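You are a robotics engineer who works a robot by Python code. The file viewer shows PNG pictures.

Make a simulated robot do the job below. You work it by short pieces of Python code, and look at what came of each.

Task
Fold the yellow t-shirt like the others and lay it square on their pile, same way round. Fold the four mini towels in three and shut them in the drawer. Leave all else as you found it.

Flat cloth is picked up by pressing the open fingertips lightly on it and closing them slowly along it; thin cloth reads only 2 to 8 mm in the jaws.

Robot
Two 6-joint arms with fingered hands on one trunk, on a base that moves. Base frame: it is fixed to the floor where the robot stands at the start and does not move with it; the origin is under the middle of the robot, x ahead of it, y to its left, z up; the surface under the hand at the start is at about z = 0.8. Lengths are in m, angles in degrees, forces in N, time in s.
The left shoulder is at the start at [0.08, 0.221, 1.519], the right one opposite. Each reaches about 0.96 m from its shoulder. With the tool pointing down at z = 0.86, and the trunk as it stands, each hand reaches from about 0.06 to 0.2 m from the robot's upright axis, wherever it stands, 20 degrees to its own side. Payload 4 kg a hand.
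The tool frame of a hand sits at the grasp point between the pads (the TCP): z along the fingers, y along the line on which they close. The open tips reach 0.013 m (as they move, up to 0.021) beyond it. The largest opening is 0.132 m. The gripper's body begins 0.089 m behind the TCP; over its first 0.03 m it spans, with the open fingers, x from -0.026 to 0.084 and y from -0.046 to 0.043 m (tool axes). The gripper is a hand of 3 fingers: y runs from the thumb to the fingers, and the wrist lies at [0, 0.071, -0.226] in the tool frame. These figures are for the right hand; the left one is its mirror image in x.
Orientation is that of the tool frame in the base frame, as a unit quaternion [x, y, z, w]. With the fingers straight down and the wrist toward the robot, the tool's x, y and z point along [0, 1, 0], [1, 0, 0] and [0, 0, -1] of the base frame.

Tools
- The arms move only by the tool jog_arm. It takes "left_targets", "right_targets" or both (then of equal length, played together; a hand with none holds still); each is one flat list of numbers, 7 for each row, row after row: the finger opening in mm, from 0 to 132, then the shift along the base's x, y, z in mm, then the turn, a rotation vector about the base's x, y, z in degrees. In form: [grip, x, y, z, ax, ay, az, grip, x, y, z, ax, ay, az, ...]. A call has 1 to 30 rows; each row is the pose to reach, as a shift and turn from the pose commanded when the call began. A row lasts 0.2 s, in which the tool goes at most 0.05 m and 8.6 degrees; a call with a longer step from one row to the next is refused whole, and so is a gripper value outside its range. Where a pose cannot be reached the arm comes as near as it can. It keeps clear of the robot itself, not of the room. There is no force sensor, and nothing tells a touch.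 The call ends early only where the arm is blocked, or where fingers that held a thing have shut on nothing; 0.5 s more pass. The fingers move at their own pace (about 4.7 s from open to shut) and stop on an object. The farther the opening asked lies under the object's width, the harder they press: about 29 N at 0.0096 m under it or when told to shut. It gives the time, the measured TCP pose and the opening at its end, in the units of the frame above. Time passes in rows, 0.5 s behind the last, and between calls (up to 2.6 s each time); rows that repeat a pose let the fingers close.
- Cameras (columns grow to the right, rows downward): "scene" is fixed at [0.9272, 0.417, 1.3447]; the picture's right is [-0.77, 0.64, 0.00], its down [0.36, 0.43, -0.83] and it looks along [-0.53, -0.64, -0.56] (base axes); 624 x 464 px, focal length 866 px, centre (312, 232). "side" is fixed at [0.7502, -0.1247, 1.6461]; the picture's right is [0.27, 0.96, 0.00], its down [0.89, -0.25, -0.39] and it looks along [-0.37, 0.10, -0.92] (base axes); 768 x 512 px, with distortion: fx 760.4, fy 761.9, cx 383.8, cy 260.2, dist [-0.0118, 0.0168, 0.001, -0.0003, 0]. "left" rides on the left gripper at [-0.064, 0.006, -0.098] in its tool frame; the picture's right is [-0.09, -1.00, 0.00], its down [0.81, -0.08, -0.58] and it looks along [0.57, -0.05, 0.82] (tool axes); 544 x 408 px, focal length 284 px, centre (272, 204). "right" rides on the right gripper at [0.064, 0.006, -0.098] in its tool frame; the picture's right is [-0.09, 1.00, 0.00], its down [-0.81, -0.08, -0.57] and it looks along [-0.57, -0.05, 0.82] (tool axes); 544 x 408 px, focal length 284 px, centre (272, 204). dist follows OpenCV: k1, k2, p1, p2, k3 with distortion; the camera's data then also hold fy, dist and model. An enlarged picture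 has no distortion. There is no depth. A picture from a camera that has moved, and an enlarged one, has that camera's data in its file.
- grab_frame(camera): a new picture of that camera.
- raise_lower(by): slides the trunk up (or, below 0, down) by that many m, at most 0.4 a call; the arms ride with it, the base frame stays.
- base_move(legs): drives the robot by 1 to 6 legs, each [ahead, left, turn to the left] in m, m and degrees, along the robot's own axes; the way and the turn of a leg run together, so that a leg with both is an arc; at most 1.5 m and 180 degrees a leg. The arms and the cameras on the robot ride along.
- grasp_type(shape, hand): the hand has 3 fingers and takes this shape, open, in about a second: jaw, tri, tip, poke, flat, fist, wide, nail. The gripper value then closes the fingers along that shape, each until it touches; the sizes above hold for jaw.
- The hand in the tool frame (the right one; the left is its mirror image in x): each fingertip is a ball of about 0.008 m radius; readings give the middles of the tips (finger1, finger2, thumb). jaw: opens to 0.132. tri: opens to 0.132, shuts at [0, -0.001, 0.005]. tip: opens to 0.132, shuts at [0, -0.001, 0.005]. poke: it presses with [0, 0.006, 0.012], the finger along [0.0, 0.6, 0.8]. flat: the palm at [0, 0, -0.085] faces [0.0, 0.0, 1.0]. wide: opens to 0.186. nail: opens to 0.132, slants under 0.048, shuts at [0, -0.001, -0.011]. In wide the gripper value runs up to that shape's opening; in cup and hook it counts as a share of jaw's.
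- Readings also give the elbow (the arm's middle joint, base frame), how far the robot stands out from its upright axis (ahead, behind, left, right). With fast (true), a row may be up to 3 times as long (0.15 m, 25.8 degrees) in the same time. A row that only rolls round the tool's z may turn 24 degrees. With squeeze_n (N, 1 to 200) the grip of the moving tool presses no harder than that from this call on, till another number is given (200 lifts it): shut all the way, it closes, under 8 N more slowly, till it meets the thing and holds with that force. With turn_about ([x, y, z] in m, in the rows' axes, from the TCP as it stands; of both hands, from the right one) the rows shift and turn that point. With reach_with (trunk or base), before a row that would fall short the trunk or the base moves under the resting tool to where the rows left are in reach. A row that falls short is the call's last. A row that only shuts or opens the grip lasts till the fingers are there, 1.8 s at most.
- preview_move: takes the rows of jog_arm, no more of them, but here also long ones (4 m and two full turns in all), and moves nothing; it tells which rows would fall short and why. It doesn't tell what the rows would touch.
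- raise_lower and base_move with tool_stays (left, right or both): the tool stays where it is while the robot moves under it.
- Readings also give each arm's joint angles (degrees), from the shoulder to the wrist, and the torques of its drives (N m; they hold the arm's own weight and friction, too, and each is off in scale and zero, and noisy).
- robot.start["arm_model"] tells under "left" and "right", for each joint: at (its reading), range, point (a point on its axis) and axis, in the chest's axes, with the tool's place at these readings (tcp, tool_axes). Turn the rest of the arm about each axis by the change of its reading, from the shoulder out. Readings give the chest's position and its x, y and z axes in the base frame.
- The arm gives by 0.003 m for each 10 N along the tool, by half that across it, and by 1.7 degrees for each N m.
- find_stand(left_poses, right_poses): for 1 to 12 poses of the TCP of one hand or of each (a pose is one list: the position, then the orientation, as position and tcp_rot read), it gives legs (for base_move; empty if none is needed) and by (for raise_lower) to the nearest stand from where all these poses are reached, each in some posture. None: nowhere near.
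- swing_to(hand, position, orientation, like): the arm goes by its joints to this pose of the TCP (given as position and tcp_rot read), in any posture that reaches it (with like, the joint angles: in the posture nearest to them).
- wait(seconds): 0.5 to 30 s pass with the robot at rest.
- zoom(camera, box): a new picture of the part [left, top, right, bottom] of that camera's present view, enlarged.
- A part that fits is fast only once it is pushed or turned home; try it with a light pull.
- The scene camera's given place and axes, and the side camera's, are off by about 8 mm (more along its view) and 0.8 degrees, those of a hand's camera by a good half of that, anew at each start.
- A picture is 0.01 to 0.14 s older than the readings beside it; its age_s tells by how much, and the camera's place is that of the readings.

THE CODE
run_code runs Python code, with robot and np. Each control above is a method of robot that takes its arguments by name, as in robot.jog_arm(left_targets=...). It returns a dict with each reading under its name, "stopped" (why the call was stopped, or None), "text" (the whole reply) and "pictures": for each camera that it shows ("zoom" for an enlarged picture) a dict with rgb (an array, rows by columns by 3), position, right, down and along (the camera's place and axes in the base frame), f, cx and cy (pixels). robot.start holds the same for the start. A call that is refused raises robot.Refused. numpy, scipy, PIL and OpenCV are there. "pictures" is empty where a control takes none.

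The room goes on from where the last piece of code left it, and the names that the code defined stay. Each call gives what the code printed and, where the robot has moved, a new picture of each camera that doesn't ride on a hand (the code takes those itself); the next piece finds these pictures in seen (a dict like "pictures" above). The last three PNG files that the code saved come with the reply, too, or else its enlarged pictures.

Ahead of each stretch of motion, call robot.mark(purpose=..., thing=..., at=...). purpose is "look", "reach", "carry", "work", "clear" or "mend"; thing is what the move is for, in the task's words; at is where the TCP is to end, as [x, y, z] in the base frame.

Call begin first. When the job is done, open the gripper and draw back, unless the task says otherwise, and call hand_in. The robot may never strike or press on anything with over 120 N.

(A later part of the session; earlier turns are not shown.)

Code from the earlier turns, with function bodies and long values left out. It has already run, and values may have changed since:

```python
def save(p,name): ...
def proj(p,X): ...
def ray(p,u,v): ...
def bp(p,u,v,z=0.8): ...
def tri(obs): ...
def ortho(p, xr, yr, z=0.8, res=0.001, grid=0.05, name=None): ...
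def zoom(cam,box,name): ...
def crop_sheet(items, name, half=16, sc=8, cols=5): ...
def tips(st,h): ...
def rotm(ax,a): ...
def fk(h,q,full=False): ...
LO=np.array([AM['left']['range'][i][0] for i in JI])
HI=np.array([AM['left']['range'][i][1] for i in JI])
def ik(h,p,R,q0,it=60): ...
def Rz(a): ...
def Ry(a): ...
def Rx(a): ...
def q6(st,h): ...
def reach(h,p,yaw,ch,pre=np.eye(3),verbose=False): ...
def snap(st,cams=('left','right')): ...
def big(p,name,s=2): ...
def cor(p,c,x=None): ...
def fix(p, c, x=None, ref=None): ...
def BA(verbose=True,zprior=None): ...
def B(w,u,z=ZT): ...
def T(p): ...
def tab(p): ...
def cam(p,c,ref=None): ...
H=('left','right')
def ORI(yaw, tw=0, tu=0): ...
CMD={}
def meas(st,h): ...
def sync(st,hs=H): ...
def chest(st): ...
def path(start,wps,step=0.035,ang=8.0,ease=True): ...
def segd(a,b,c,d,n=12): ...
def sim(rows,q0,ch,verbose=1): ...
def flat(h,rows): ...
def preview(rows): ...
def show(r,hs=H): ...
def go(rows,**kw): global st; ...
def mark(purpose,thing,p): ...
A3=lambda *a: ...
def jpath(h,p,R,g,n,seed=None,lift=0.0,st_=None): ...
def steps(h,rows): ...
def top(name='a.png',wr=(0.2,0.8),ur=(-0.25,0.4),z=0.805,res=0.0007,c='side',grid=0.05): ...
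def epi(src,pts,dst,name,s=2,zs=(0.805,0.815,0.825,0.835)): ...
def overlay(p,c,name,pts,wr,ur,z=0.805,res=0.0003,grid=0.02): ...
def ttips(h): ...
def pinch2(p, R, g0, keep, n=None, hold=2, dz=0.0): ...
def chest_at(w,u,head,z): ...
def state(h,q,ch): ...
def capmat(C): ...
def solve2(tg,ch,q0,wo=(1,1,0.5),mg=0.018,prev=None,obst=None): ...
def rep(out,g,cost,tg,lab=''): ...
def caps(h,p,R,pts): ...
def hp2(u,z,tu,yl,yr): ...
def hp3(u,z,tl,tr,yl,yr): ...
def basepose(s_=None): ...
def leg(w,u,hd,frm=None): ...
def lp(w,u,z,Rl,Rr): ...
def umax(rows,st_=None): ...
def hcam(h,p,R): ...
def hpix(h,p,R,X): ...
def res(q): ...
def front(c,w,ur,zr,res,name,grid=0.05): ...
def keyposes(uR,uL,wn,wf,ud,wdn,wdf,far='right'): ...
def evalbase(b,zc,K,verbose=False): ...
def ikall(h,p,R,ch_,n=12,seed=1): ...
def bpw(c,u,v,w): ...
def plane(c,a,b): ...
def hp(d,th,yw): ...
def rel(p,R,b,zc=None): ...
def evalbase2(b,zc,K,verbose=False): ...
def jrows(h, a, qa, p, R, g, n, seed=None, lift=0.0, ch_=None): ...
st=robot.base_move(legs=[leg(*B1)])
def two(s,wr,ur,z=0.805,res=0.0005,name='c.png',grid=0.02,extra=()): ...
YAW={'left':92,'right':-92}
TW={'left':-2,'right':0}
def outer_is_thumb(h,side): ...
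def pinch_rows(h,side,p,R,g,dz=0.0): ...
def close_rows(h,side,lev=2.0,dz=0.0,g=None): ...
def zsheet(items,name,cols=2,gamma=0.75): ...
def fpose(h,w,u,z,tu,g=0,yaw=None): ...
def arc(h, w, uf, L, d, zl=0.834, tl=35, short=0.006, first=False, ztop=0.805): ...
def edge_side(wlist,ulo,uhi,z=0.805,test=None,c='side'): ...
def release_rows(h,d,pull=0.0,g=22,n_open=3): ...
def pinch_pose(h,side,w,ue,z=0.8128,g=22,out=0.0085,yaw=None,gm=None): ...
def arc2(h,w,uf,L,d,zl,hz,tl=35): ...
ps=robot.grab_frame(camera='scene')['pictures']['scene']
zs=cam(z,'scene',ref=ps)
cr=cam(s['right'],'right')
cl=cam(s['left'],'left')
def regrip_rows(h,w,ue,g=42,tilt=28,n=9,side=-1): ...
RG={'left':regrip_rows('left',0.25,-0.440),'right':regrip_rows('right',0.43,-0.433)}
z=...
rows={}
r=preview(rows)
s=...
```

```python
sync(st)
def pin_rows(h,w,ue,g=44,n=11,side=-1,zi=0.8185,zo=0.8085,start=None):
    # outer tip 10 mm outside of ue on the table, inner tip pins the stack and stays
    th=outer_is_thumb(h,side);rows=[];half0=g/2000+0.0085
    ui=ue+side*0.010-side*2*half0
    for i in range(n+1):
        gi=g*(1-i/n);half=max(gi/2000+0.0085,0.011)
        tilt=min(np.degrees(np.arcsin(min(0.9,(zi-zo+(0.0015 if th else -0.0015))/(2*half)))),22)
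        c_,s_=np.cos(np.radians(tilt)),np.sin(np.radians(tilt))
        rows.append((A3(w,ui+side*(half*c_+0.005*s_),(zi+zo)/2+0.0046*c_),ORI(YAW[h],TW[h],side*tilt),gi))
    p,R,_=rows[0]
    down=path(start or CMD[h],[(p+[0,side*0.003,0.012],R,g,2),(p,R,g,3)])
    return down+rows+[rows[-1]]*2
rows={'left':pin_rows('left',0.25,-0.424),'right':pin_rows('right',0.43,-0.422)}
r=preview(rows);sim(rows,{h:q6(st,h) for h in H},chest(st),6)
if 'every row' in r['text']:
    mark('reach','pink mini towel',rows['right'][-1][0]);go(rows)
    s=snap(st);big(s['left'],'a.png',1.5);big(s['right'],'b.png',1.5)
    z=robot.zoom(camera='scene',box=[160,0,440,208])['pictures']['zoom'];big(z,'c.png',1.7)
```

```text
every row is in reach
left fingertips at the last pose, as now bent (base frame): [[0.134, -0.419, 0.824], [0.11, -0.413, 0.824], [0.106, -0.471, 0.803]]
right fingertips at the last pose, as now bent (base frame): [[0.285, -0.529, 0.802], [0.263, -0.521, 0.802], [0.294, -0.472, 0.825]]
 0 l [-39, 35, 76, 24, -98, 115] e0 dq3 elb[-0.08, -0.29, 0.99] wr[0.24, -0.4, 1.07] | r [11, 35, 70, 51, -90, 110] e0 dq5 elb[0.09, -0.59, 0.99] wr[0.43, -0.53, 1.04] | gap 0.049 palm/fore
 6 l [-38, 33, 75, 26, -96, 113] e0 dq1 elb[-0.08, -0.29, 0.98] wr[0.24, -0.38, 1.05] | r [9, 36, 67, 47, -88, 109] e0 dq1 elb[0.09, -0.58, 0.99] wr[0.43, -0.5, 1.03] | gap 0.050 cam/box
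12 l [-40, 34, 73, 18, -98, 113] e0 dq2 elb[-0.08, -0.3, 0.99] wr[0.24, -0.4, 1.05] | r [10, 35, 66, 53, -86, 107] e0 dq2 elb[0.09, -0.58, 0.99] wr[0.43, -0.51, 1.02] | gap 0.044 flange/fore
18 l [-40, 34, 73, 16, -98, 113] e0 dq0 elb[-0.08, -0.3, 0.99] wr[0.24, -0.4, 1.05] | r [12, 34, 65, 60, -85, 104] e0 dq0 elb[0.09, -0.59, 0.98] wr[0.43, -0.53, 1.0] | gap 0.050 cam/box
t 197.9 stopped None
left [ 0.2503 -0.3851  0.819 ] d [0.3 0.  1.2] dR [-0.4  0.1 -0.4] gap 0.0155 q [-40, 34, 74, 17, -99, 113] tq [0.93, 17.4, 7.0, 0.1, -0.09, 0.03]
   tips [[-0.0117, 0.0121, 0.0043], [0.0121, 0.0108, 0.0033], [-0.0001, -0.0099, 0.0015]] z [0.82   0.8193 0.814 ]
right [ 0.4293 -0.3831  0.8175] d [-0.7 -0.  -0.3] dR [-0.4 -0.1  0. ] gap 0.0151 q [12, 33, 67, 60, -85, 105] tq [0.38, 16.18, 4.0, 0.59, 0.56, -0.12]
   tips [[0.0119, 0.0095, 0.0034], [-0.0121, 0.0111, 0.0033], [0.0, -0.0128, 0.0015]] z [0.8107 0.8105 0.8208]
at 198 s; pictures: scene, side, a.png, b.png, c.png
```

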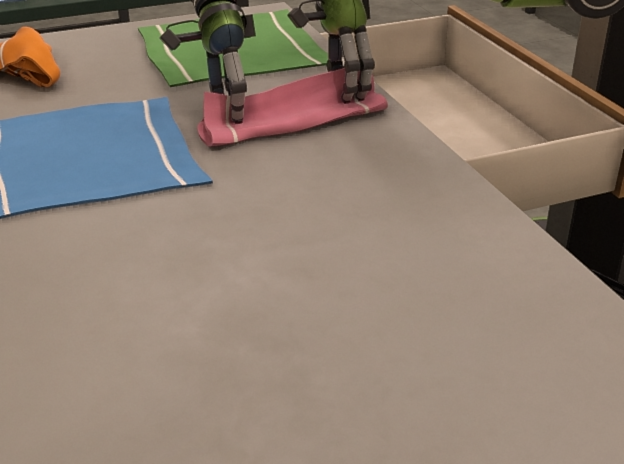

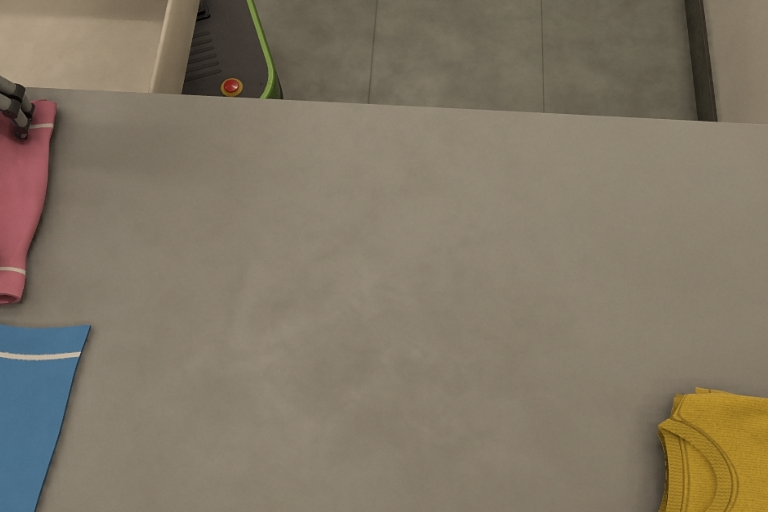

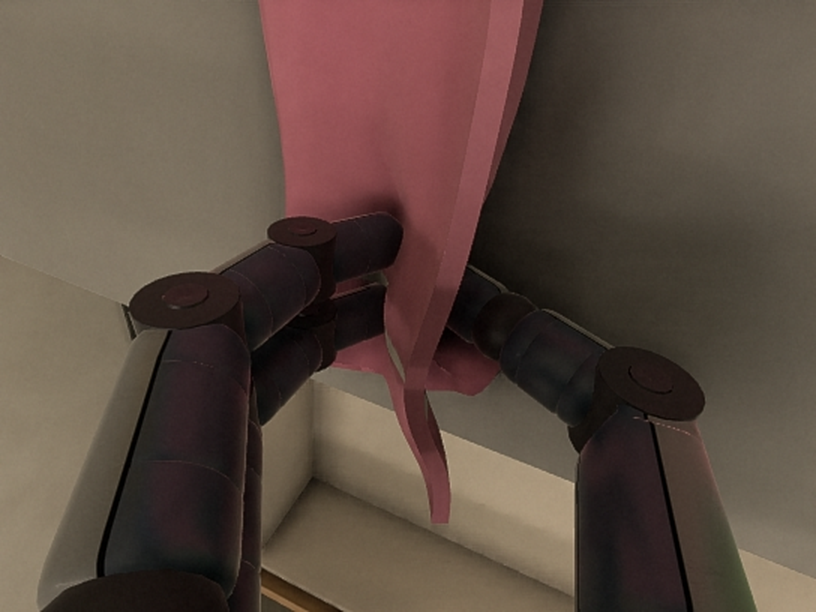

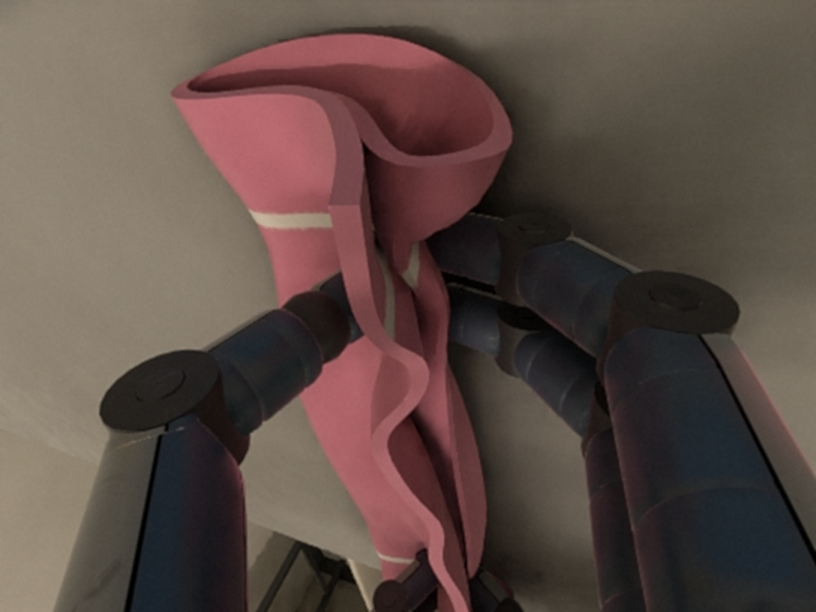

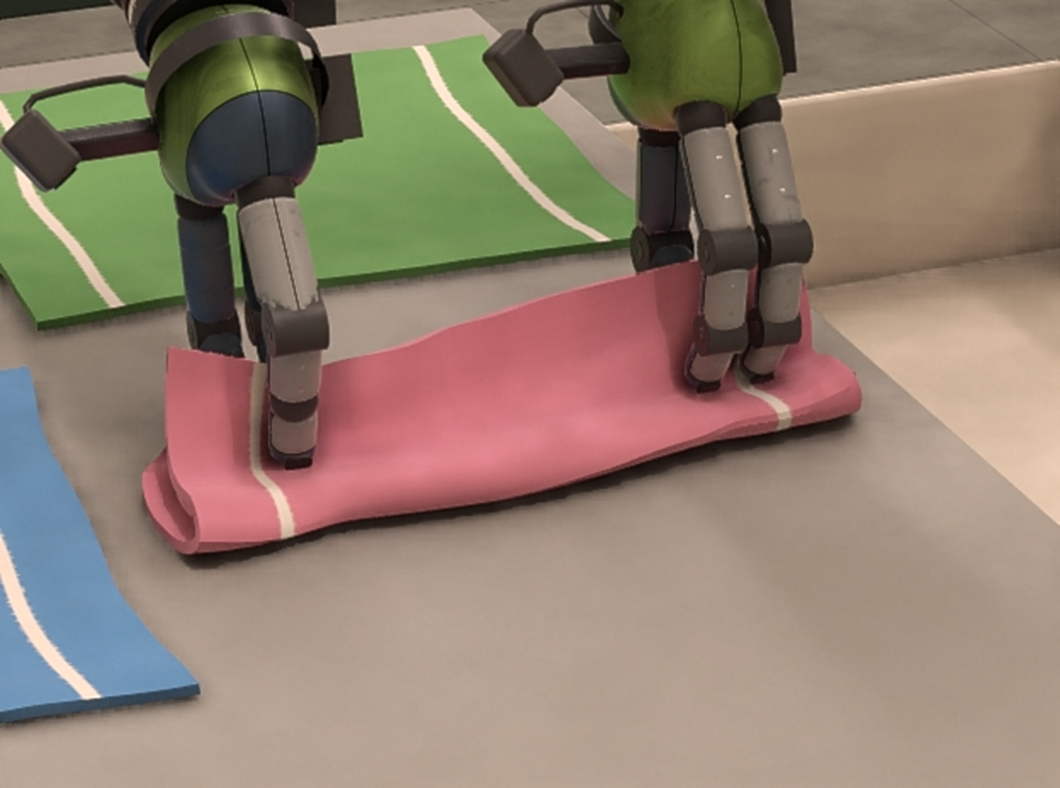

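```python
DF=-0.143
BOX={'table':([0.178,-0.867,0.768],[0.871,0.725,0.80]),'front':([DF-0.028,-0.805,0.635],[DF-0.010,-0.232,0.769]),'fwall':([DF-0.010,-0.795,0.64],[DF,-0.239,0.758]),'lwall':([DF,-0.249,0.64],[0.4,-0.239,0.758]),'rwall':([DF,-0.795,0.64],[0.4,-0.785,0.758]),'floor':([DF,-0.79,0.64],[0.4,-0.24,0.653])}
def body(h,p,R,g,pts):
    m=1 if h=='right' else -1;f=lambda v:p+R@np.array([m*v[0],v[1],v[2]]);C=caps(h,p,R,pts);C.pop('fing');y=g/2000+0.008
    for x,sg,nm in((0.012,1,'f1'),(-0.012,1,'f2'),(0,-1,'th')):
        C[nm+'a']=(f([x,sg*y,0.004]),f([x,sg*(y+0.034),-0.022]),0.009);C[nm+'b']=(f([x,sg*(y+0.034),-0.022]),f([x,sg*0.03,-0.09]),0.011)
    return C
def clear(rows,q0=None,ch_=None,skip=()):
    c,A=ch_ or chest(st)
    for h in rows:
        q=q6(st,h) if q0 is None else q0[h];best={}
        for i,(p,R,g) in enumerate(rows[h]):
            q,e,pts=ik(h,A.T@(p-c),A.T@R,q)
            for k,(a,b,r_) in body(h,p,R,g,c+pts@A.T).items():
                X=a+(b-a)*np.linspace(0,1,7)[:,None]
                for bn,(lo,hi) in BOX.items():
                    if bn in skip:continue
                    d=np.linalg.norm(np.maximum(0,np.maximum(lo-X,X-hi)),axis=1).min()-r_
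                    if d<best.get(bn,(9,))[0]:best[bn]=(round(d,3),k,i)
        print(h,{k:(float(v[0]),v[1],v[2]) for k,v in best.items() if v[0]<0.04})
TD={'left':-8,'right':-15};DW=-0.324
def carry_rows(h,ud,dw=DW):
    p,R,_=CMD[h];w=p[0];o=lambda tw,tu:ORI(YAW[h],tw,tu)
    up=path(CMD[h],[(p+[0,0.012,0.03],o(TW[h],-20),0,3),(A3(w-0.05,p[1]+0.3*(ud+0.02-p[1])+0.015,0.888),o(TW[h]-3,-16),0,4),(A3(w+dw+0.05,ud+0.018,0.888),o(TD[h]+2,-12),0,8),(A3(w+dw,ud+0.02,0.86),o(TD[h],-12),0,4)])
    dn=path(up[-1],[(A3(w+dw,ud+0.022,0.76),o(TD[h],-14),0,4),(A3(w+dw,ud+0.02,0.712),o(TD[h],-17),0,3),(A3(w+dw,ud,0.678),o(TD[h],-24),0,4)])
    return up,dn
CR={h:carry_rows(h,-0.320) for h in H}
rows={h:CR[h][0]+CR[h][1] for h in H};print([steps(h,rows[h]) for h in H])
r=preview(rows);sim(rows,{h:q6(st,h) for h in H},chest(st),4);clear(rows)
```

```text
[(np.float64(0.034), np.float64(1.7)), (np.float64(0.034), np.float64(1.7))]
left hand would fall short: row 10, 11, 12, 13, 14, 15, 16, 17, 19 (row 10: joint 5 at its end (1 is at the shoulder); short by 0.029 m and 0.0 degrees; another posture of the arm reaches the last pose; with reach_with the robot looks for a place from which the rows are in reach)
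right hand would fall short: row 14, 15, 16, 17 (row 14: the arm would meet the other arm; short by 0.008 m and 0.0 degrees; another posture of the arm reaches the last pose; with reach_with the robot looks for a place from which the rows are in reach)
left fingertips at the last pose, as now bent (base frame): [[-0.157, -0.27, 0.681], [-0.18, -0.264, 0.678], [-0.175, -0.287, 0.673]]
right fingertips at the last pose, as now bent (base frame): [[0.006, -0.349, 0.674], [-0.016, -0.341, 0.668], [0.001, -0.326, 0.682]]
 0 l [-39, 35, 75, 17, -100, 113] e0 dq1 elb[-0.08, -0.3, 0.99] wr[0.24, -0.4, 1.06] | r [11, 34, 66, 60, -85, 106] e0 dq1 elb[0.09, -0.59, 0.99] wr[0.43, -0.53, 1.01] | gap 0.050 cam/box
 4 l [-37, 32, 87, 21, -107, 114] e0 dq6 elb[-0.09, -0.28, 0.98] wr[0.22, -0.36, 1.11] | r [8, 33, 77, 54, -88, 115] e0 dq5 elb[0.08, -0.57, 0.98] wr[0.41, -0.49, 1.07] | gap 0.049 cam/box
 8 l [-34, 20, 109, 26, -115, 117] e0 dq6 elb[-0.15, -0.26, 0.94] wr[0.13, -0.32, 1.12] | r [1, 22, 99, 47, -89, 124] e0 dq6 elb[0.02, -0.57, 0.94] wr[0.31, -0.46, 1.09] | gap 0.043 cam/box
12 l [-34, 3, 134, 29, -115, 121] e27 dq5 elb[-0.26, -0.23, 0.9] wr[-0.0, -0.29, 1.12] | r [-12, 7, 122, 36, -86, 133] e0 dq5 elb[-0.08, -0.59, 0.91] wr[0.16, -0.43, 1.09] | gap 0.034 cam/box
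16 l [-36, -11, 146, 28, -115, 121] e8 dq3 elb[-0.35, -0.21, 0.9] wr[-0.08, -0.28, 1.11] | r [-23, -4, 131, 26, -80, 138] e0 dq2 elb[-0.14, -0.62, 0.9] wr[0.07, -0.42, 1.08] | gap 0.029 cam/box
20 l [-38, -23, 140, 24, -100, 113] e0 dq5 elb[-0.42, -0.19, 0.91] wr[-0.11, -0.28, 1.04] | r [-26, -12, 125, 26, -64, 133] e0 dq5 elb[-0.18, -0.66, 0.9] wr[0.05, -0.42, 1.0] | gap 0.029 cam/box
24 l [-41, -25, 128, 20, -87, 110] e0 dq3 elb[-0.43, -0.18, 0.92] wr[-0.11, -0.29, 0.96] | r [-24, -15, 113, 35, -50, 121] e0 dq3 elb[-0.19, -0.67, 0.9] wr[0.05, -0.43, 0.91] | gap 0.029 cam/box
28 l [-51, -23, 120, 12, -81, 118] e0 dq3 elb[-0.41, -0.17, 0.91] wr[-0.11, -0.33, 0.92] | r [-18, -18, 106, 53, -44, 102] e0 dq6 elb[-0.21, -0.68, 0.91] wr[0.05, -0.46, 0.86] | gap 0.030 cam/box
29 l [-54, -22, 118, 9, -80, 121] e0 dq3 elb[-0.4, -0.17, 0.91] wr[-0.11, -0.35, 0.91] | r [-16, -19, 105, 58, -44, 96] e0 dq6 elb[-0.22, -0.68, 0.91] wr[0.05, -0.48, 0.85] | gap 0.030 cam/box
left {'table': (0.012, 'tha', 0), 'front': (0.017, 'box', 29), 'fwall': (0.017, 'box', 29), 'lwall': (0.005, 'f2b', 24), 'floor': (0.009, 'tha', 29)}
right {'table': (0.012, 'f1a', 0), 'lwall': (0.005, 'thb', 24), 'floor': (0.006, 'f2a', 29)}
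at 198 s; pictures: scene, side
```

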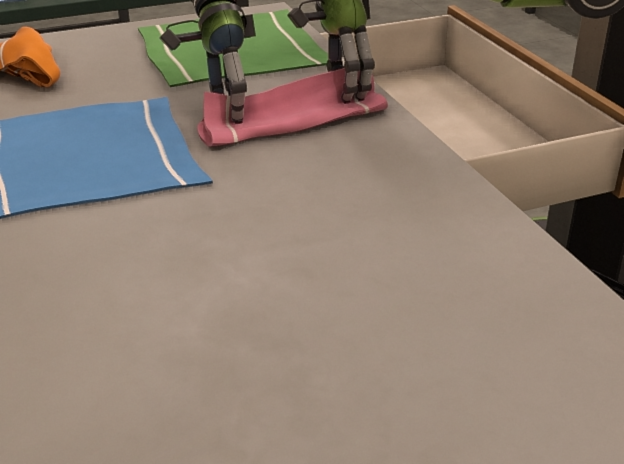

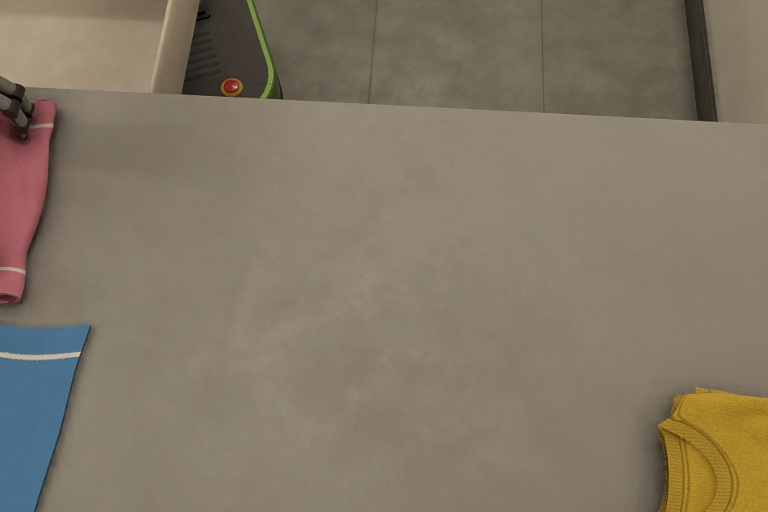

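```python
def carry_rows(h,ud,dw=DW,zc=0.874,off=0.014):
    p,R,_=CMD[h];w=p[0];o=lambda tw,tu:ORI(YAW[h],tw,tu);tt={'left':-17,'right':-17}[h];tl={'left':-6,'right':-14}[h]
    up=path(CMD[h],[(p+[0,0.012,0.028],o(TW[h]-2,-18),0,3),(A3(w-0.05,p[1]+0.3*(ud+off-p[1])+0.012,zc),o(-9,tl-4),0,3),(A3(w+dw+0.05,ud+off,zc),o(tt,tl),0,7),(A3(w+dw,ud+off,0.85),o(tt+1,tl-2),0,3)])
    dn=path(up[-1],[(A3(w+dw,ud+off,0.76),o((TD[h]+tt)/2,-15),0,4),(A3(w+dw,ud+off,0.712),o(TD[h],-18),0,3),(A3(w+dw,ud,0.678),o(TD[h],-24),0,4)])
    return up,dn
CR={h:carry_rows(h,-0.323) for h in H}
rows={h:CR[h][0]+CR[h][1] for h in H};print([steps(h,rows[h]) for h in H])
r=preview(rows);sim(rows,{h:q6(st,h) for h in H},chest(st),3);clear(rows)
if 'every row' in r['text']:
    mark('carry','pink mini towel',rows['right'][-1][0]);go({h:CR[h][0] for h in H})
    s=snap(st);big(s['left'],'a.png',1.5);big(s['right'],'b.png',1.5)
    z=robot.zoom(camera='scene',box=[324,0,624,223])['pictures']['zoom'];big(z,'c.png',1.7)
```

```text
[(np.float64(0.038), np.float64(3.1)), (np.float64(0.038), np.float64(2.3))]
left hand would fall short: row 14, 15, 16 (row 14: joint 3 at its end (1 is at the shoulder); short by 0.011 m and 0.0 degrees; another posture of the arm reaches the last pose; with reach_with the robot looks for a place from which the rows are in reach)
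left fingertips at the last pose, as now bent (base frame): [[-0.158, -0.273, 0.681], [-0.181, -0.267, 0.678], [-0.176, -0.29, 0.673]]
right fingertips at the last pose, as now bent (base frame): [[0.005, -0.352, 0.674], [-0.017, -0.343, 0.668], [0.0, -0.329, 0.682]]
 0 l [-39, 34, 75, 18, -99, 113] e0 dq1 elb[-0.08, -0.29, 0.98] wr[0.24, -0.4, 1.06] | r [11, 34, 67, 59, -85, 106] e0 dq1 elb[0.09, -0.59, 0.98] wr[0.42, -0.53, 1.01] | gap 0.049 cam/box
 3 l [-36, 31, 86, 23, -103, 112] e0 dq6 elb[-0.1, -0.28, 0.97] wr[0.22, -0.36, 1.09] | r [8, 32, 76, 54, -85, 111] e0 dq6 elb[0.08, -0.58, 0.98] wr[0.4, -0.5, 1.05] | gap 0.047 cam/box
 6 l [-33, 19, 108, 29, -107, 113] e0 dq6 elb[-0.16, -0.25, 0.93] wr[0.13, -0.31, 1.1] | r [3, 21, 97, 49, -84, 117] e0 dq6 elb[0.01, -0.58, 0.94] wr[0.31, -0.48, 1.06] | gap 0.046 cam/box
 9 l [-32, 2, 130, 31, -108, 114] e0 dq7 elb[-0.26, -0.23, 0.9] wr[0.01, -0.28, 1.1] | r [-6, 7, 116, 41, -81, 125] e0 dq6 elb[-0.07, -0.59, 0.91] wr[0.2, -0.45, 1.07] | gap 0.047 cam/box
12 l [-32, -15, 146, 31, -104, 111] e0 dq5 elb[-0.37, -0.21, 0.9] wr[-0.09, -0.26, 1.1] | r [-18, -4, 129, 29, -76, 132] e0 dq4 elb[-0.14, -0.62, 0.9] wr[0.09, -0.43, 1.07] | gap 0.047 cam/box
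15 l [-38, -26, 147, 27, -97, 112] e12 dq3 elb[-0.44, -0.18, 0.92] wr[-0.14, -0.27, 1.07] | r [-23, -12, 132, 28, -69, 133] e0 dq3 elb[-0.18, -0.66, 0.9] wr[0.04, -0.44, 1.04] | gap 0.047 cam/box
18 l [-43, -27, 138, 20, -88, 112] e0 dq3 elb[-0.44, -0.17, 0.92] wr[-0.13, -0.29, 1.01] | r [-24, -15, 123, 30, -58, 127] e0 dq3 elb[-0.19, -0.67, 0.9] wr[0.04, -0.44, 0.97] | gap 0.038 cam/box
21 l [-45, -25, 128, 17, -84, 113] e0 dq3 elb[-0.43, -0.17, 0.92] wr[-0.11, -0.31, 0.96] | r [-22, -17, 114, 38, -50, 118] e0 dq3 elb[-0.2, -0.68, 0.9] wr[0.05, -0.44, 0.91] | gap 0.031 cam/box
24 l [-49, -23, 121, 13, -82, 117] e0 dq2 elb[-0.41, -0.17, 0.92] wr[-0.11, -0.33, 0.92] | r [-19, -18, 108, 50, -45, 106] e0 dq5 elb[-0.21, -0.68, 0.91] wr[0.05, -0.46, 0.87] | gap 0.029 cam/box
26 l [-54, -22, 118, 9, -80, 121] e0 dq2 elb[-0.4, -0.16, 0.91] wr[-0.11, -0.35, 0.91] | r [-16, -19, 105, 59, -45, 96] e0 dq5 elb[-0.22, -0.68, 0.91] wr[0.05, -0.48, 0.85] | gap 0.030 cam/box
left {'table': (0.012, 'tha', 0), 'front': (0.017, 'box', 26), 'fwall': (0.017, 'box', 26), 'lwall': (0.015, 'f1b', 21), 'floor': (0.009, 'tha', 26)}
right {'table': (0.011, 'f1a', 0), 'lwall': (0.015, 'thb', 21), 'floor': (0.006, 'f2a', 26)}
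at 198 s; pictures: scene, side
```

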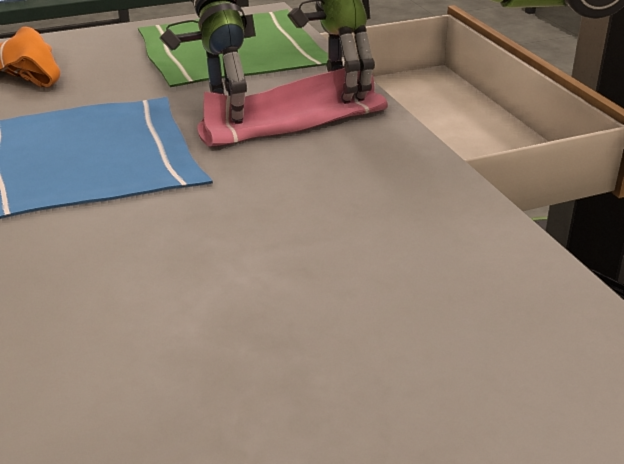

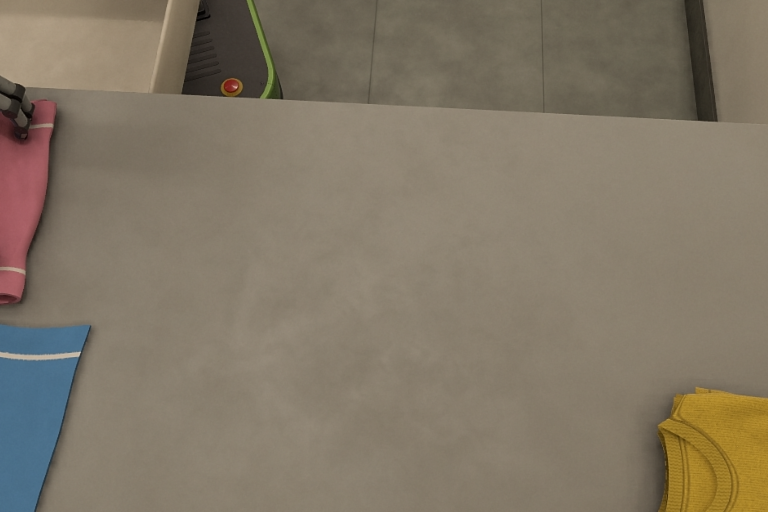

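```python
def margin(h,rows,q=None,ch_=None):
    c,A=ch_ or chest(st);q=q6(st,h) if q is None else q;m=99;em=0
    for p,R,g in rows:
        q,e,pts=ik(h,A.T@(p-c),A.T@R,q);m=min(m,(HI-q).min(),(q-LO).min());em=max(em,e)
    return round(m-em*1000,1)
def carry_rows(h,ud,dw=DW,zc=0.872,off=0.014,tt=-12,tl=-12,um=-0.02):
    p,R,_=CMD[h];w=p[0];o=lambda tw,tu:ORI(YAW[h],tw,tu)
    if h=='right':tt,tl=-15,-14
    up=path(CMD[h],[(p+[0,0.010,0.028],o(TW[h]-2,-18),0,3),(A3(w-0.05,p[1]+0.3*(ud+off-p[1])+0.008,zc),o(-9,tl),0,3),(A3(w+dw+0.07,ud+off+um,zc-0.004),o(tt,tl),0,7),(A3(w+dw,ud+off+um*0.5,0.832),o(tt+1,tl-2),0,4)])
    dn=path(up[-1],[(A3(w+dw,ud+off,0.76),o((TD[h]+tt)/2,-15),0,3),(A3(w+dw,ud+off,0.712),o(TD[h],-18),0,3),(A3(w+dw,ud,0.678),o(TD[h],-24),0,4)])
    return up,dn
res_=[]
for tt in (-8,-11,-14,-17):
    for tl in (-6,-10,-14,-18):
        u_,d_=carry_rows('left',-0.323,tt=tt,tl=tl);res_.append((margin('left',u_+d_),tt,tl))
res_.sort(reverse=True);print(res_[:6])
_,tt,tl=res_[0]
CR={h:carry_rows(h,-0.323,tt=tt,tl=tl) for h in H}
rows={h:CR[h][0]+CR[h][1] for h in H}
r=preview(rows);clear(rows)
if 'every row' in r['text']:
    mark('carry','pink mini towel',rows['right'][-1][0]);go({h:CR[h][0] for h in H})
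    s=snap(st);big(s['left'],'a.png',1.5);big(s['right'],'b.png',1.5)
    z=robot.zoom(camera='scene',box=[324,0,624,223])['pictures']['zoom'];big(z,'c.png',1.7)
```

```text
[(np.float64(3.9), -8, -6), (np.float64(3.9), -14, -18), (np.float64(3.4), -11, -14), (np.float64(3.3), -11, -10), (np.float64(3.0), -11, -6), (np.float64(3.0), -14, -14)]
every row is in reach
left fingertips at the last pose, as now bent (base frame): [[-0.158, -0.273, 0.681], [-0.181, -0.267, 0.678], [-0.176, -0.29, 0.673]]
right fingertips at the last pose, as now bent (base frame): [[0.005, -0.352, 0.674], [-0.017, -0.343, 0.668], [0.0, -0.329, 0.682]]
left {'table': (0.012, 'tha', 0), 'front': (0.017, 'box', 26), 'fwall': (0.017, 'box', 26), 'lwall': (0.015, 'f1b', 21), 'floor': (0.009, 'tha', 26)}
right {'table': (0.012, 'f2a', 0), 'lwall': (0.015, 'thb', 21), 'floor': (0.006, 'f2a', 26)}
t 201.9 stopped None
left [-0.0738 -0.3176  0.8318] d [ 0.2  1.4 -0.2] dR [-0.  -0.  -0.4] gap 0.0144 q [-38, -20, 143, 29, -104, 117] tq [0.74, 1.64, 7.61, 0.58, 0.03, -0.06]
   tips [[-0.0122, 0.0111, 0.004], [0.0118, 0.0101, 0.0028], [-0.0001, -0.0099, 0.0015]] z [0.8309 0.8289 0.829 ]
right [ 0.105  -0.3181  0.8322] d [-1.   0.9  0.2] dR [-0.4 -0.1 -0.2] gap 0.0148 q [-21, -14, 131, 31, -68, 131] tq [1.01, 2.87, 4.17, 0.18, 1.16, -0.21]
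   tips [[0.0119, 0.0095, 0.0034], [-0.0121, 0.0111, 0.0033], [-0.0007, -0.0107, 0.0002]] z [0.8292 0.8233 0.8348]
at 202 s; pictures: scene, side, a.png, b.png, c.png
```

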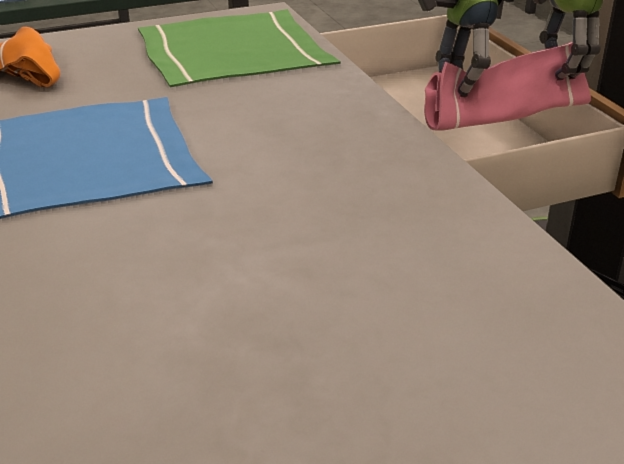

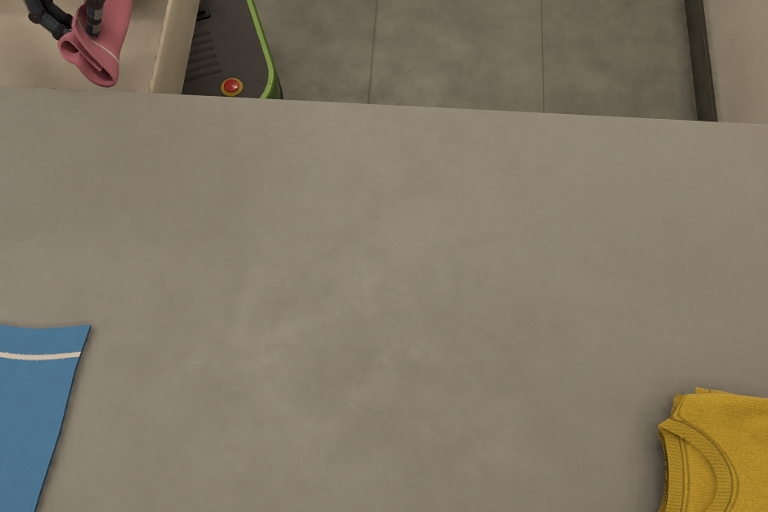

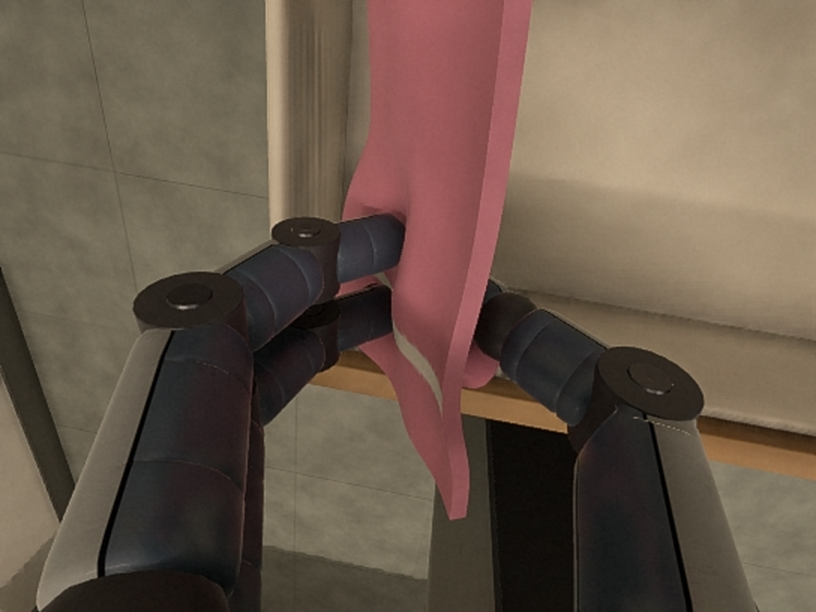

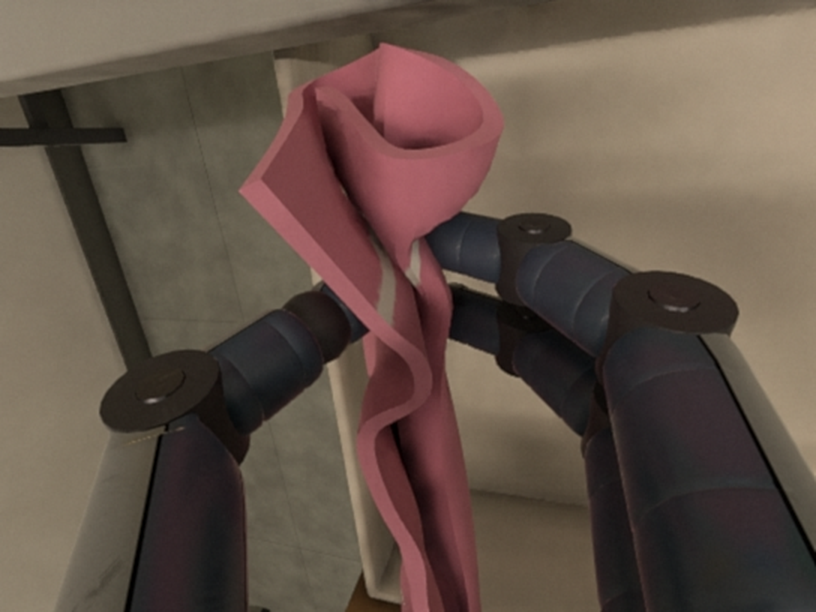

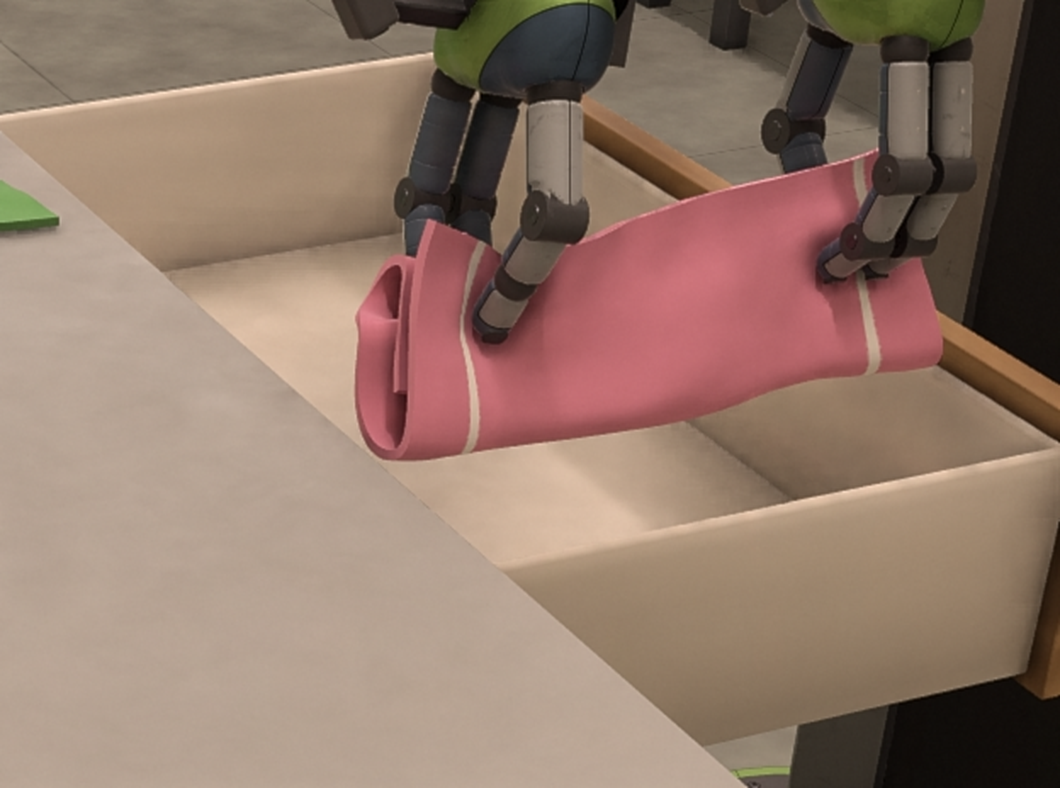

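```python
def down_rows(h,ud):
    w=CMD[h][0][0];o=lambda tw,tu:ORI(YAW[h],tw,tu)
    return path(CMD[h],[(A3(w,ud+0.027,0.77),o(TD[h],-20),0,3),(A3(w,ud+0.030,0.724),o(TD[h],-25),0,3),(A3(w,ud+0.018,0.698),o(TD[h],-28),0,3),(A3(w,ud,0.683),o(TD[h],-30),0,3)])
rows={h:down_rows(h,-0.335) for h in H}
r=preview(rows);clear(rows);sim(rows,{h:q6(st,h) for h in H},chest(st),6)
if 'every row' in r['text']:
    go(rows)
    s=snap(st);big(s['left'],'a.png',1.5);big(s['right'],'b.png',1.5)
    z=robot.zoom(camera='side',box=[0,0,200,133])['pictures']['zoom'];big(z,'c.png',1.3)
```

```text
every row is in reach
left fingertips at the last pose, as now bent (base frame): [[-0.163, -0.286, 0.687], [-0.186, -0.279, 0.684], [-0.179, -0.301, 0.677]]
right fingertips at the last pose, as now bent (base frame): [[0.001, -0.363, 0.678], [-0.02, -0.354, 0.672], [-0.005, -0.341, 0.687]]
left {'front': (0.017, 'box', 11), 'fwall': (0.016, 'box', 11), 'lwall': (0.016, 'f2b', 5), 'floor': (0.014, 'tha', 11)}
right {'table': (0.014, 'cam', 11), 'lwall': (0.016, 'thb', 5), 'floor': (0.011, 'f2a', 11)}
 0 l [-41, -21, 140, 24, -101, 117] e0 dq5 elb[-0.41, -0.19, 0.91] wr[-0.11, -0.29, 1.04] | r [-20, -15, 127, 34, -63, 127] e0 dq5 elb[-0.19, -0.67, 0.9] wr[0.05, -0.45, 1.0] | gap 0.032 cam/box
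 6 l [-52, -22, 123, 8, -87, 120] e0 dq2 elb[-0.4, -0.17, 0.91] wr[-0.11, -0.34, 0.95] | r [-17, -19, 110, 56, -46, 101] e0 dq4 elb[-0.22, -0.68, 0.91] wr[0.05, -0.47, 0.88] | gap 0.030 cam/box
11 l [-61, -18, 115, 3, -84, 128] e0 dq2 elb[-0.38, -0.17, 0.91] wr[-0.11, -0.39, 0.91] | r [-9, -21, 104, 71, -49, 84] e0 dq3 elb[-0.24, -0.68, 0.91] wr[0.05, -0.51, 0.84] | gap 0.030 cam/box
t 205.9 stopped None
left [-0.0741 -0.3337  0.6832] d [-0.1  1.3  0.2] dR [-0.3 -0.  -0.3] gap 0.0137 q [-61, -19, 116, 3, -84, 128] tq [0.43, 2.86, 7.63, 0.17, -0.01, 0.0]
   tips [[-0.012, 0.0122, 0.0044], [0.0123, 0.0111, 0.0043], [0.0003, -0.0094, 0.0009]] z [0.6872 0.6831 0.6778]
right [ 0.1056 -0.3342  0.6822] d [-0.4  0.8 -0.8] dR [-0.4 -0.  -0.1] gap 0.014 q [-10, -21, 105, 70, -48, 84] tq [1.49, 1.49, 4.31, 0.61, 0.52, -0.24]
   tips [[0.0119, 0.0095, 0.0034], [-0.0117, 0.0098, 0.0033], [0.0005, -0.012, 0.0018]] z [0.6774 0.6719 0.6868]
at 206 s; pictures: scene, side, a.png, b.png, c.png
```

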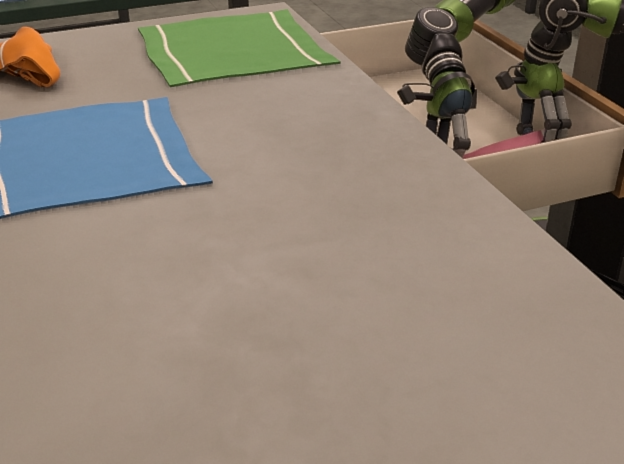

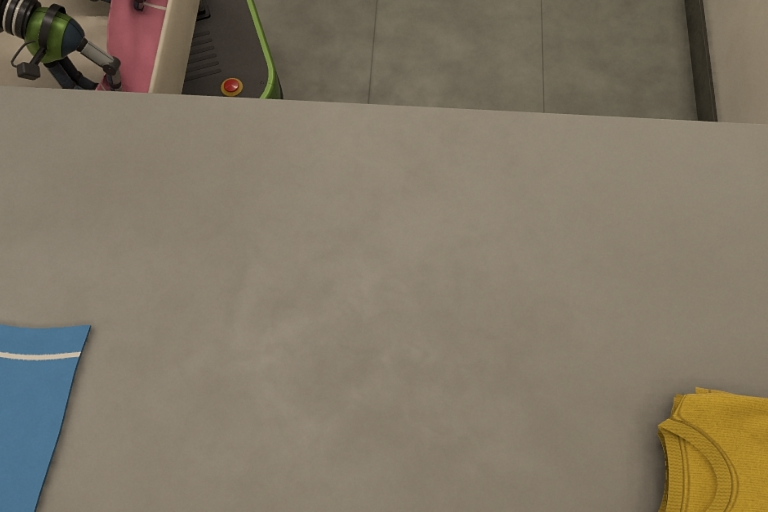

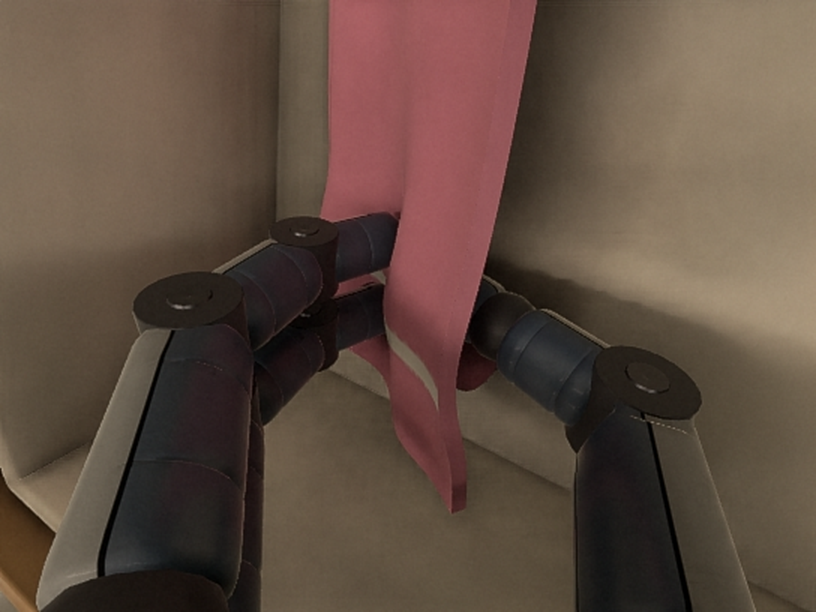

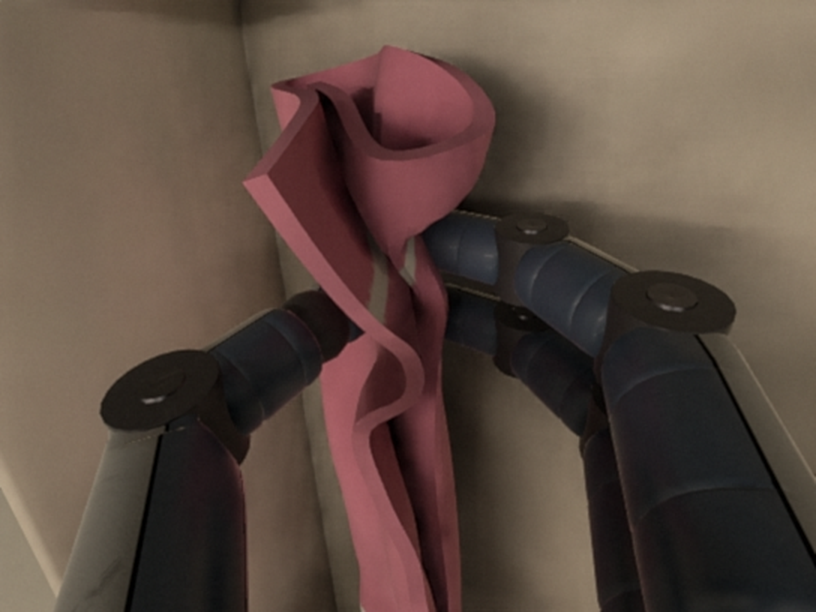

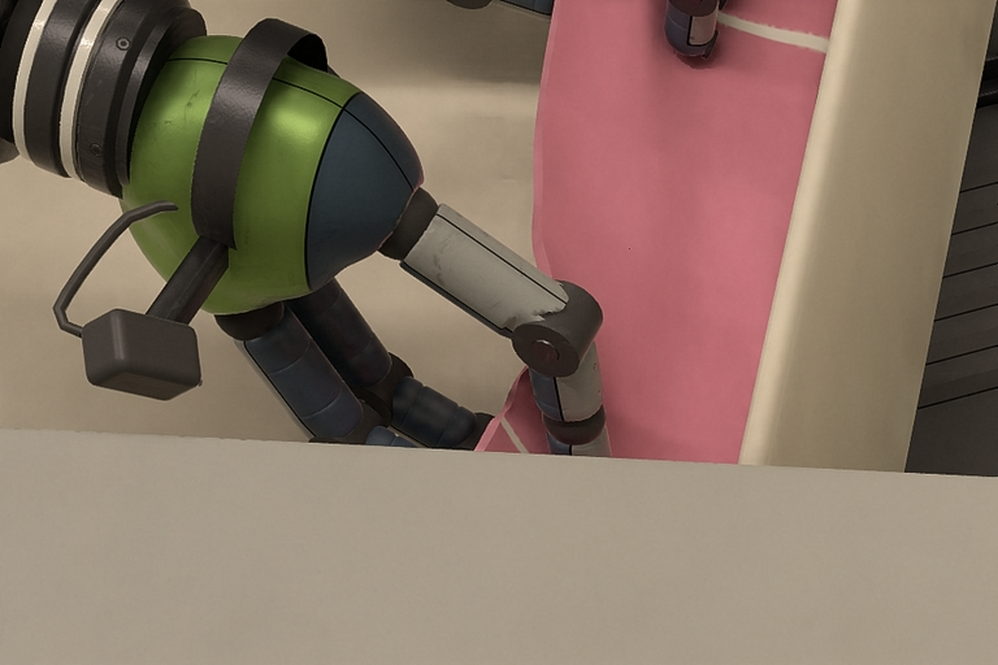

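```python
def drop_rows(h,up=True):
    p,R,_=CMD[h];o=lambda tu:ORI(YAW[h],TD[h],tu)
    r_=[(p+[0,-0.004*i,0.0008*i],R,32) for i in (1,2,3,4)]
    r_+=path(r_[-1],[(p+[0,-0.040,0.018],o(-28),34,3),(p+[0,-0.055,0.06],o(-20),36,3)])
    if up:r_+=path(r_[-1],[(p+[0.01,-0.05,0.135],ORI(YAW[h],TD[h],-10),36,3)])
    return r_
rows={h:drop_rows(h) for h in H}
r=preview(rows);clear(rows);sim(rows,{h:q6(st,h) for h in H},chest(st),6)
if 'every row' in r['text']:
    mark('clear','pink mini towel',rows['right'][-1][0]);go(rows)
    s=snap(st);big(s['left'],'a.png',1.5);big(s['right'],'b.png',1.5)
    two(s,(-0.17,0.2),(-0.48,-0.22),z=0.668)
```

```text
every row is in reach
left fingertips at the last pose, as now bent (base frame): [[-0.169, -0.335, 0.818], [-0.191, -0.329, 0.814], [-0.186, -0.352, 0.816]]
right fingertips at the last pose, as now bent (base frame): [[-0.006, -0.415, 0.816], [-0.028, -0.406, 0.81], [-0.01, -0.39, 0.818]]
left {'front': (0.017, 'box', 0), 'fwall': (0.017, 'box', 0), 'floor': (0.007, 'tha', 0)}
right {'table': (0.014, 'cam', 5), 'floor': (0.004, 'f2a', 0)}
 0 l [-61, -18, 115, 3, -84, 129] e0 dq1 elb[-0.37, -0.17, 0.91] wr[-0.11, -0.39, 0.91] | r [-9, -21, 105, 71, -50, 84] e0 dq2 elb[-0.24, -0.68, 0.91] wr[0.05, -0.51, 0.84] | gap 0.030 cam/box
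 6 l [-66, -15, 116, 3, -87, 133] e0 dq1 elb[-0.36, -0.18, 0.9] wr[-0.11, -0.42, 0.93] | r [-2, -24, 111, 68, -57, 85] e0 dq2 elb[-0.26, -0.68, 0.92] wr[0.05, -0.54, 0.86] | gap 0.030 cam/box
12 l [-53, -14, 136, 21, -97, 128] e0 dq4 elb[-0.36, -0.19, 0.9] wr[-0.1, -0.35, 1.05] | r [-12, -17, 133, 33, -75, 123] e0 dq6 elb[-0.21, -0.67, 0.9] wr[0.06, -0.49, 1.02] | gap 0.028 cam/box
t 209.6 stopped None
left [-0.0639 -0.384   0.8179] d [ 0.1  1.  -0.1] dR [ 0.   0.1 -0.5] gap 0.0353 q [-54, -15, 137, 21, -98, 128] tq [0.84, 4.85, 7.15, 0.25, 0.46, -0.19]
   tips [[-0.0119, 0.025, 0.0048], [0.0125, 0.0257, 0.0053], [-0.0001, -0.0273, 0.0038]] z [0.8191 0.8153 0.8096]
right [ 0.1161 -0.3843  0.8178] d [ 0.1  0.7 -0.2] dR [-0.1 -0.  -0.2] gap 0.0353 q [-12, -18, 134, 32, -74, 124] tq [0.66, 0.58, 3.9, 0.38, 0.76, -0.13]
   tips [[0.0121, 0.0261, 0.0053], [-0.0117, 0.0257, 0.0047], [0.0001, -0.0269, 0.0036]] z [0.8111 0.8058 0.8192]
at 210 s; pictures: scene, side, a.png, b.png, c.png
```

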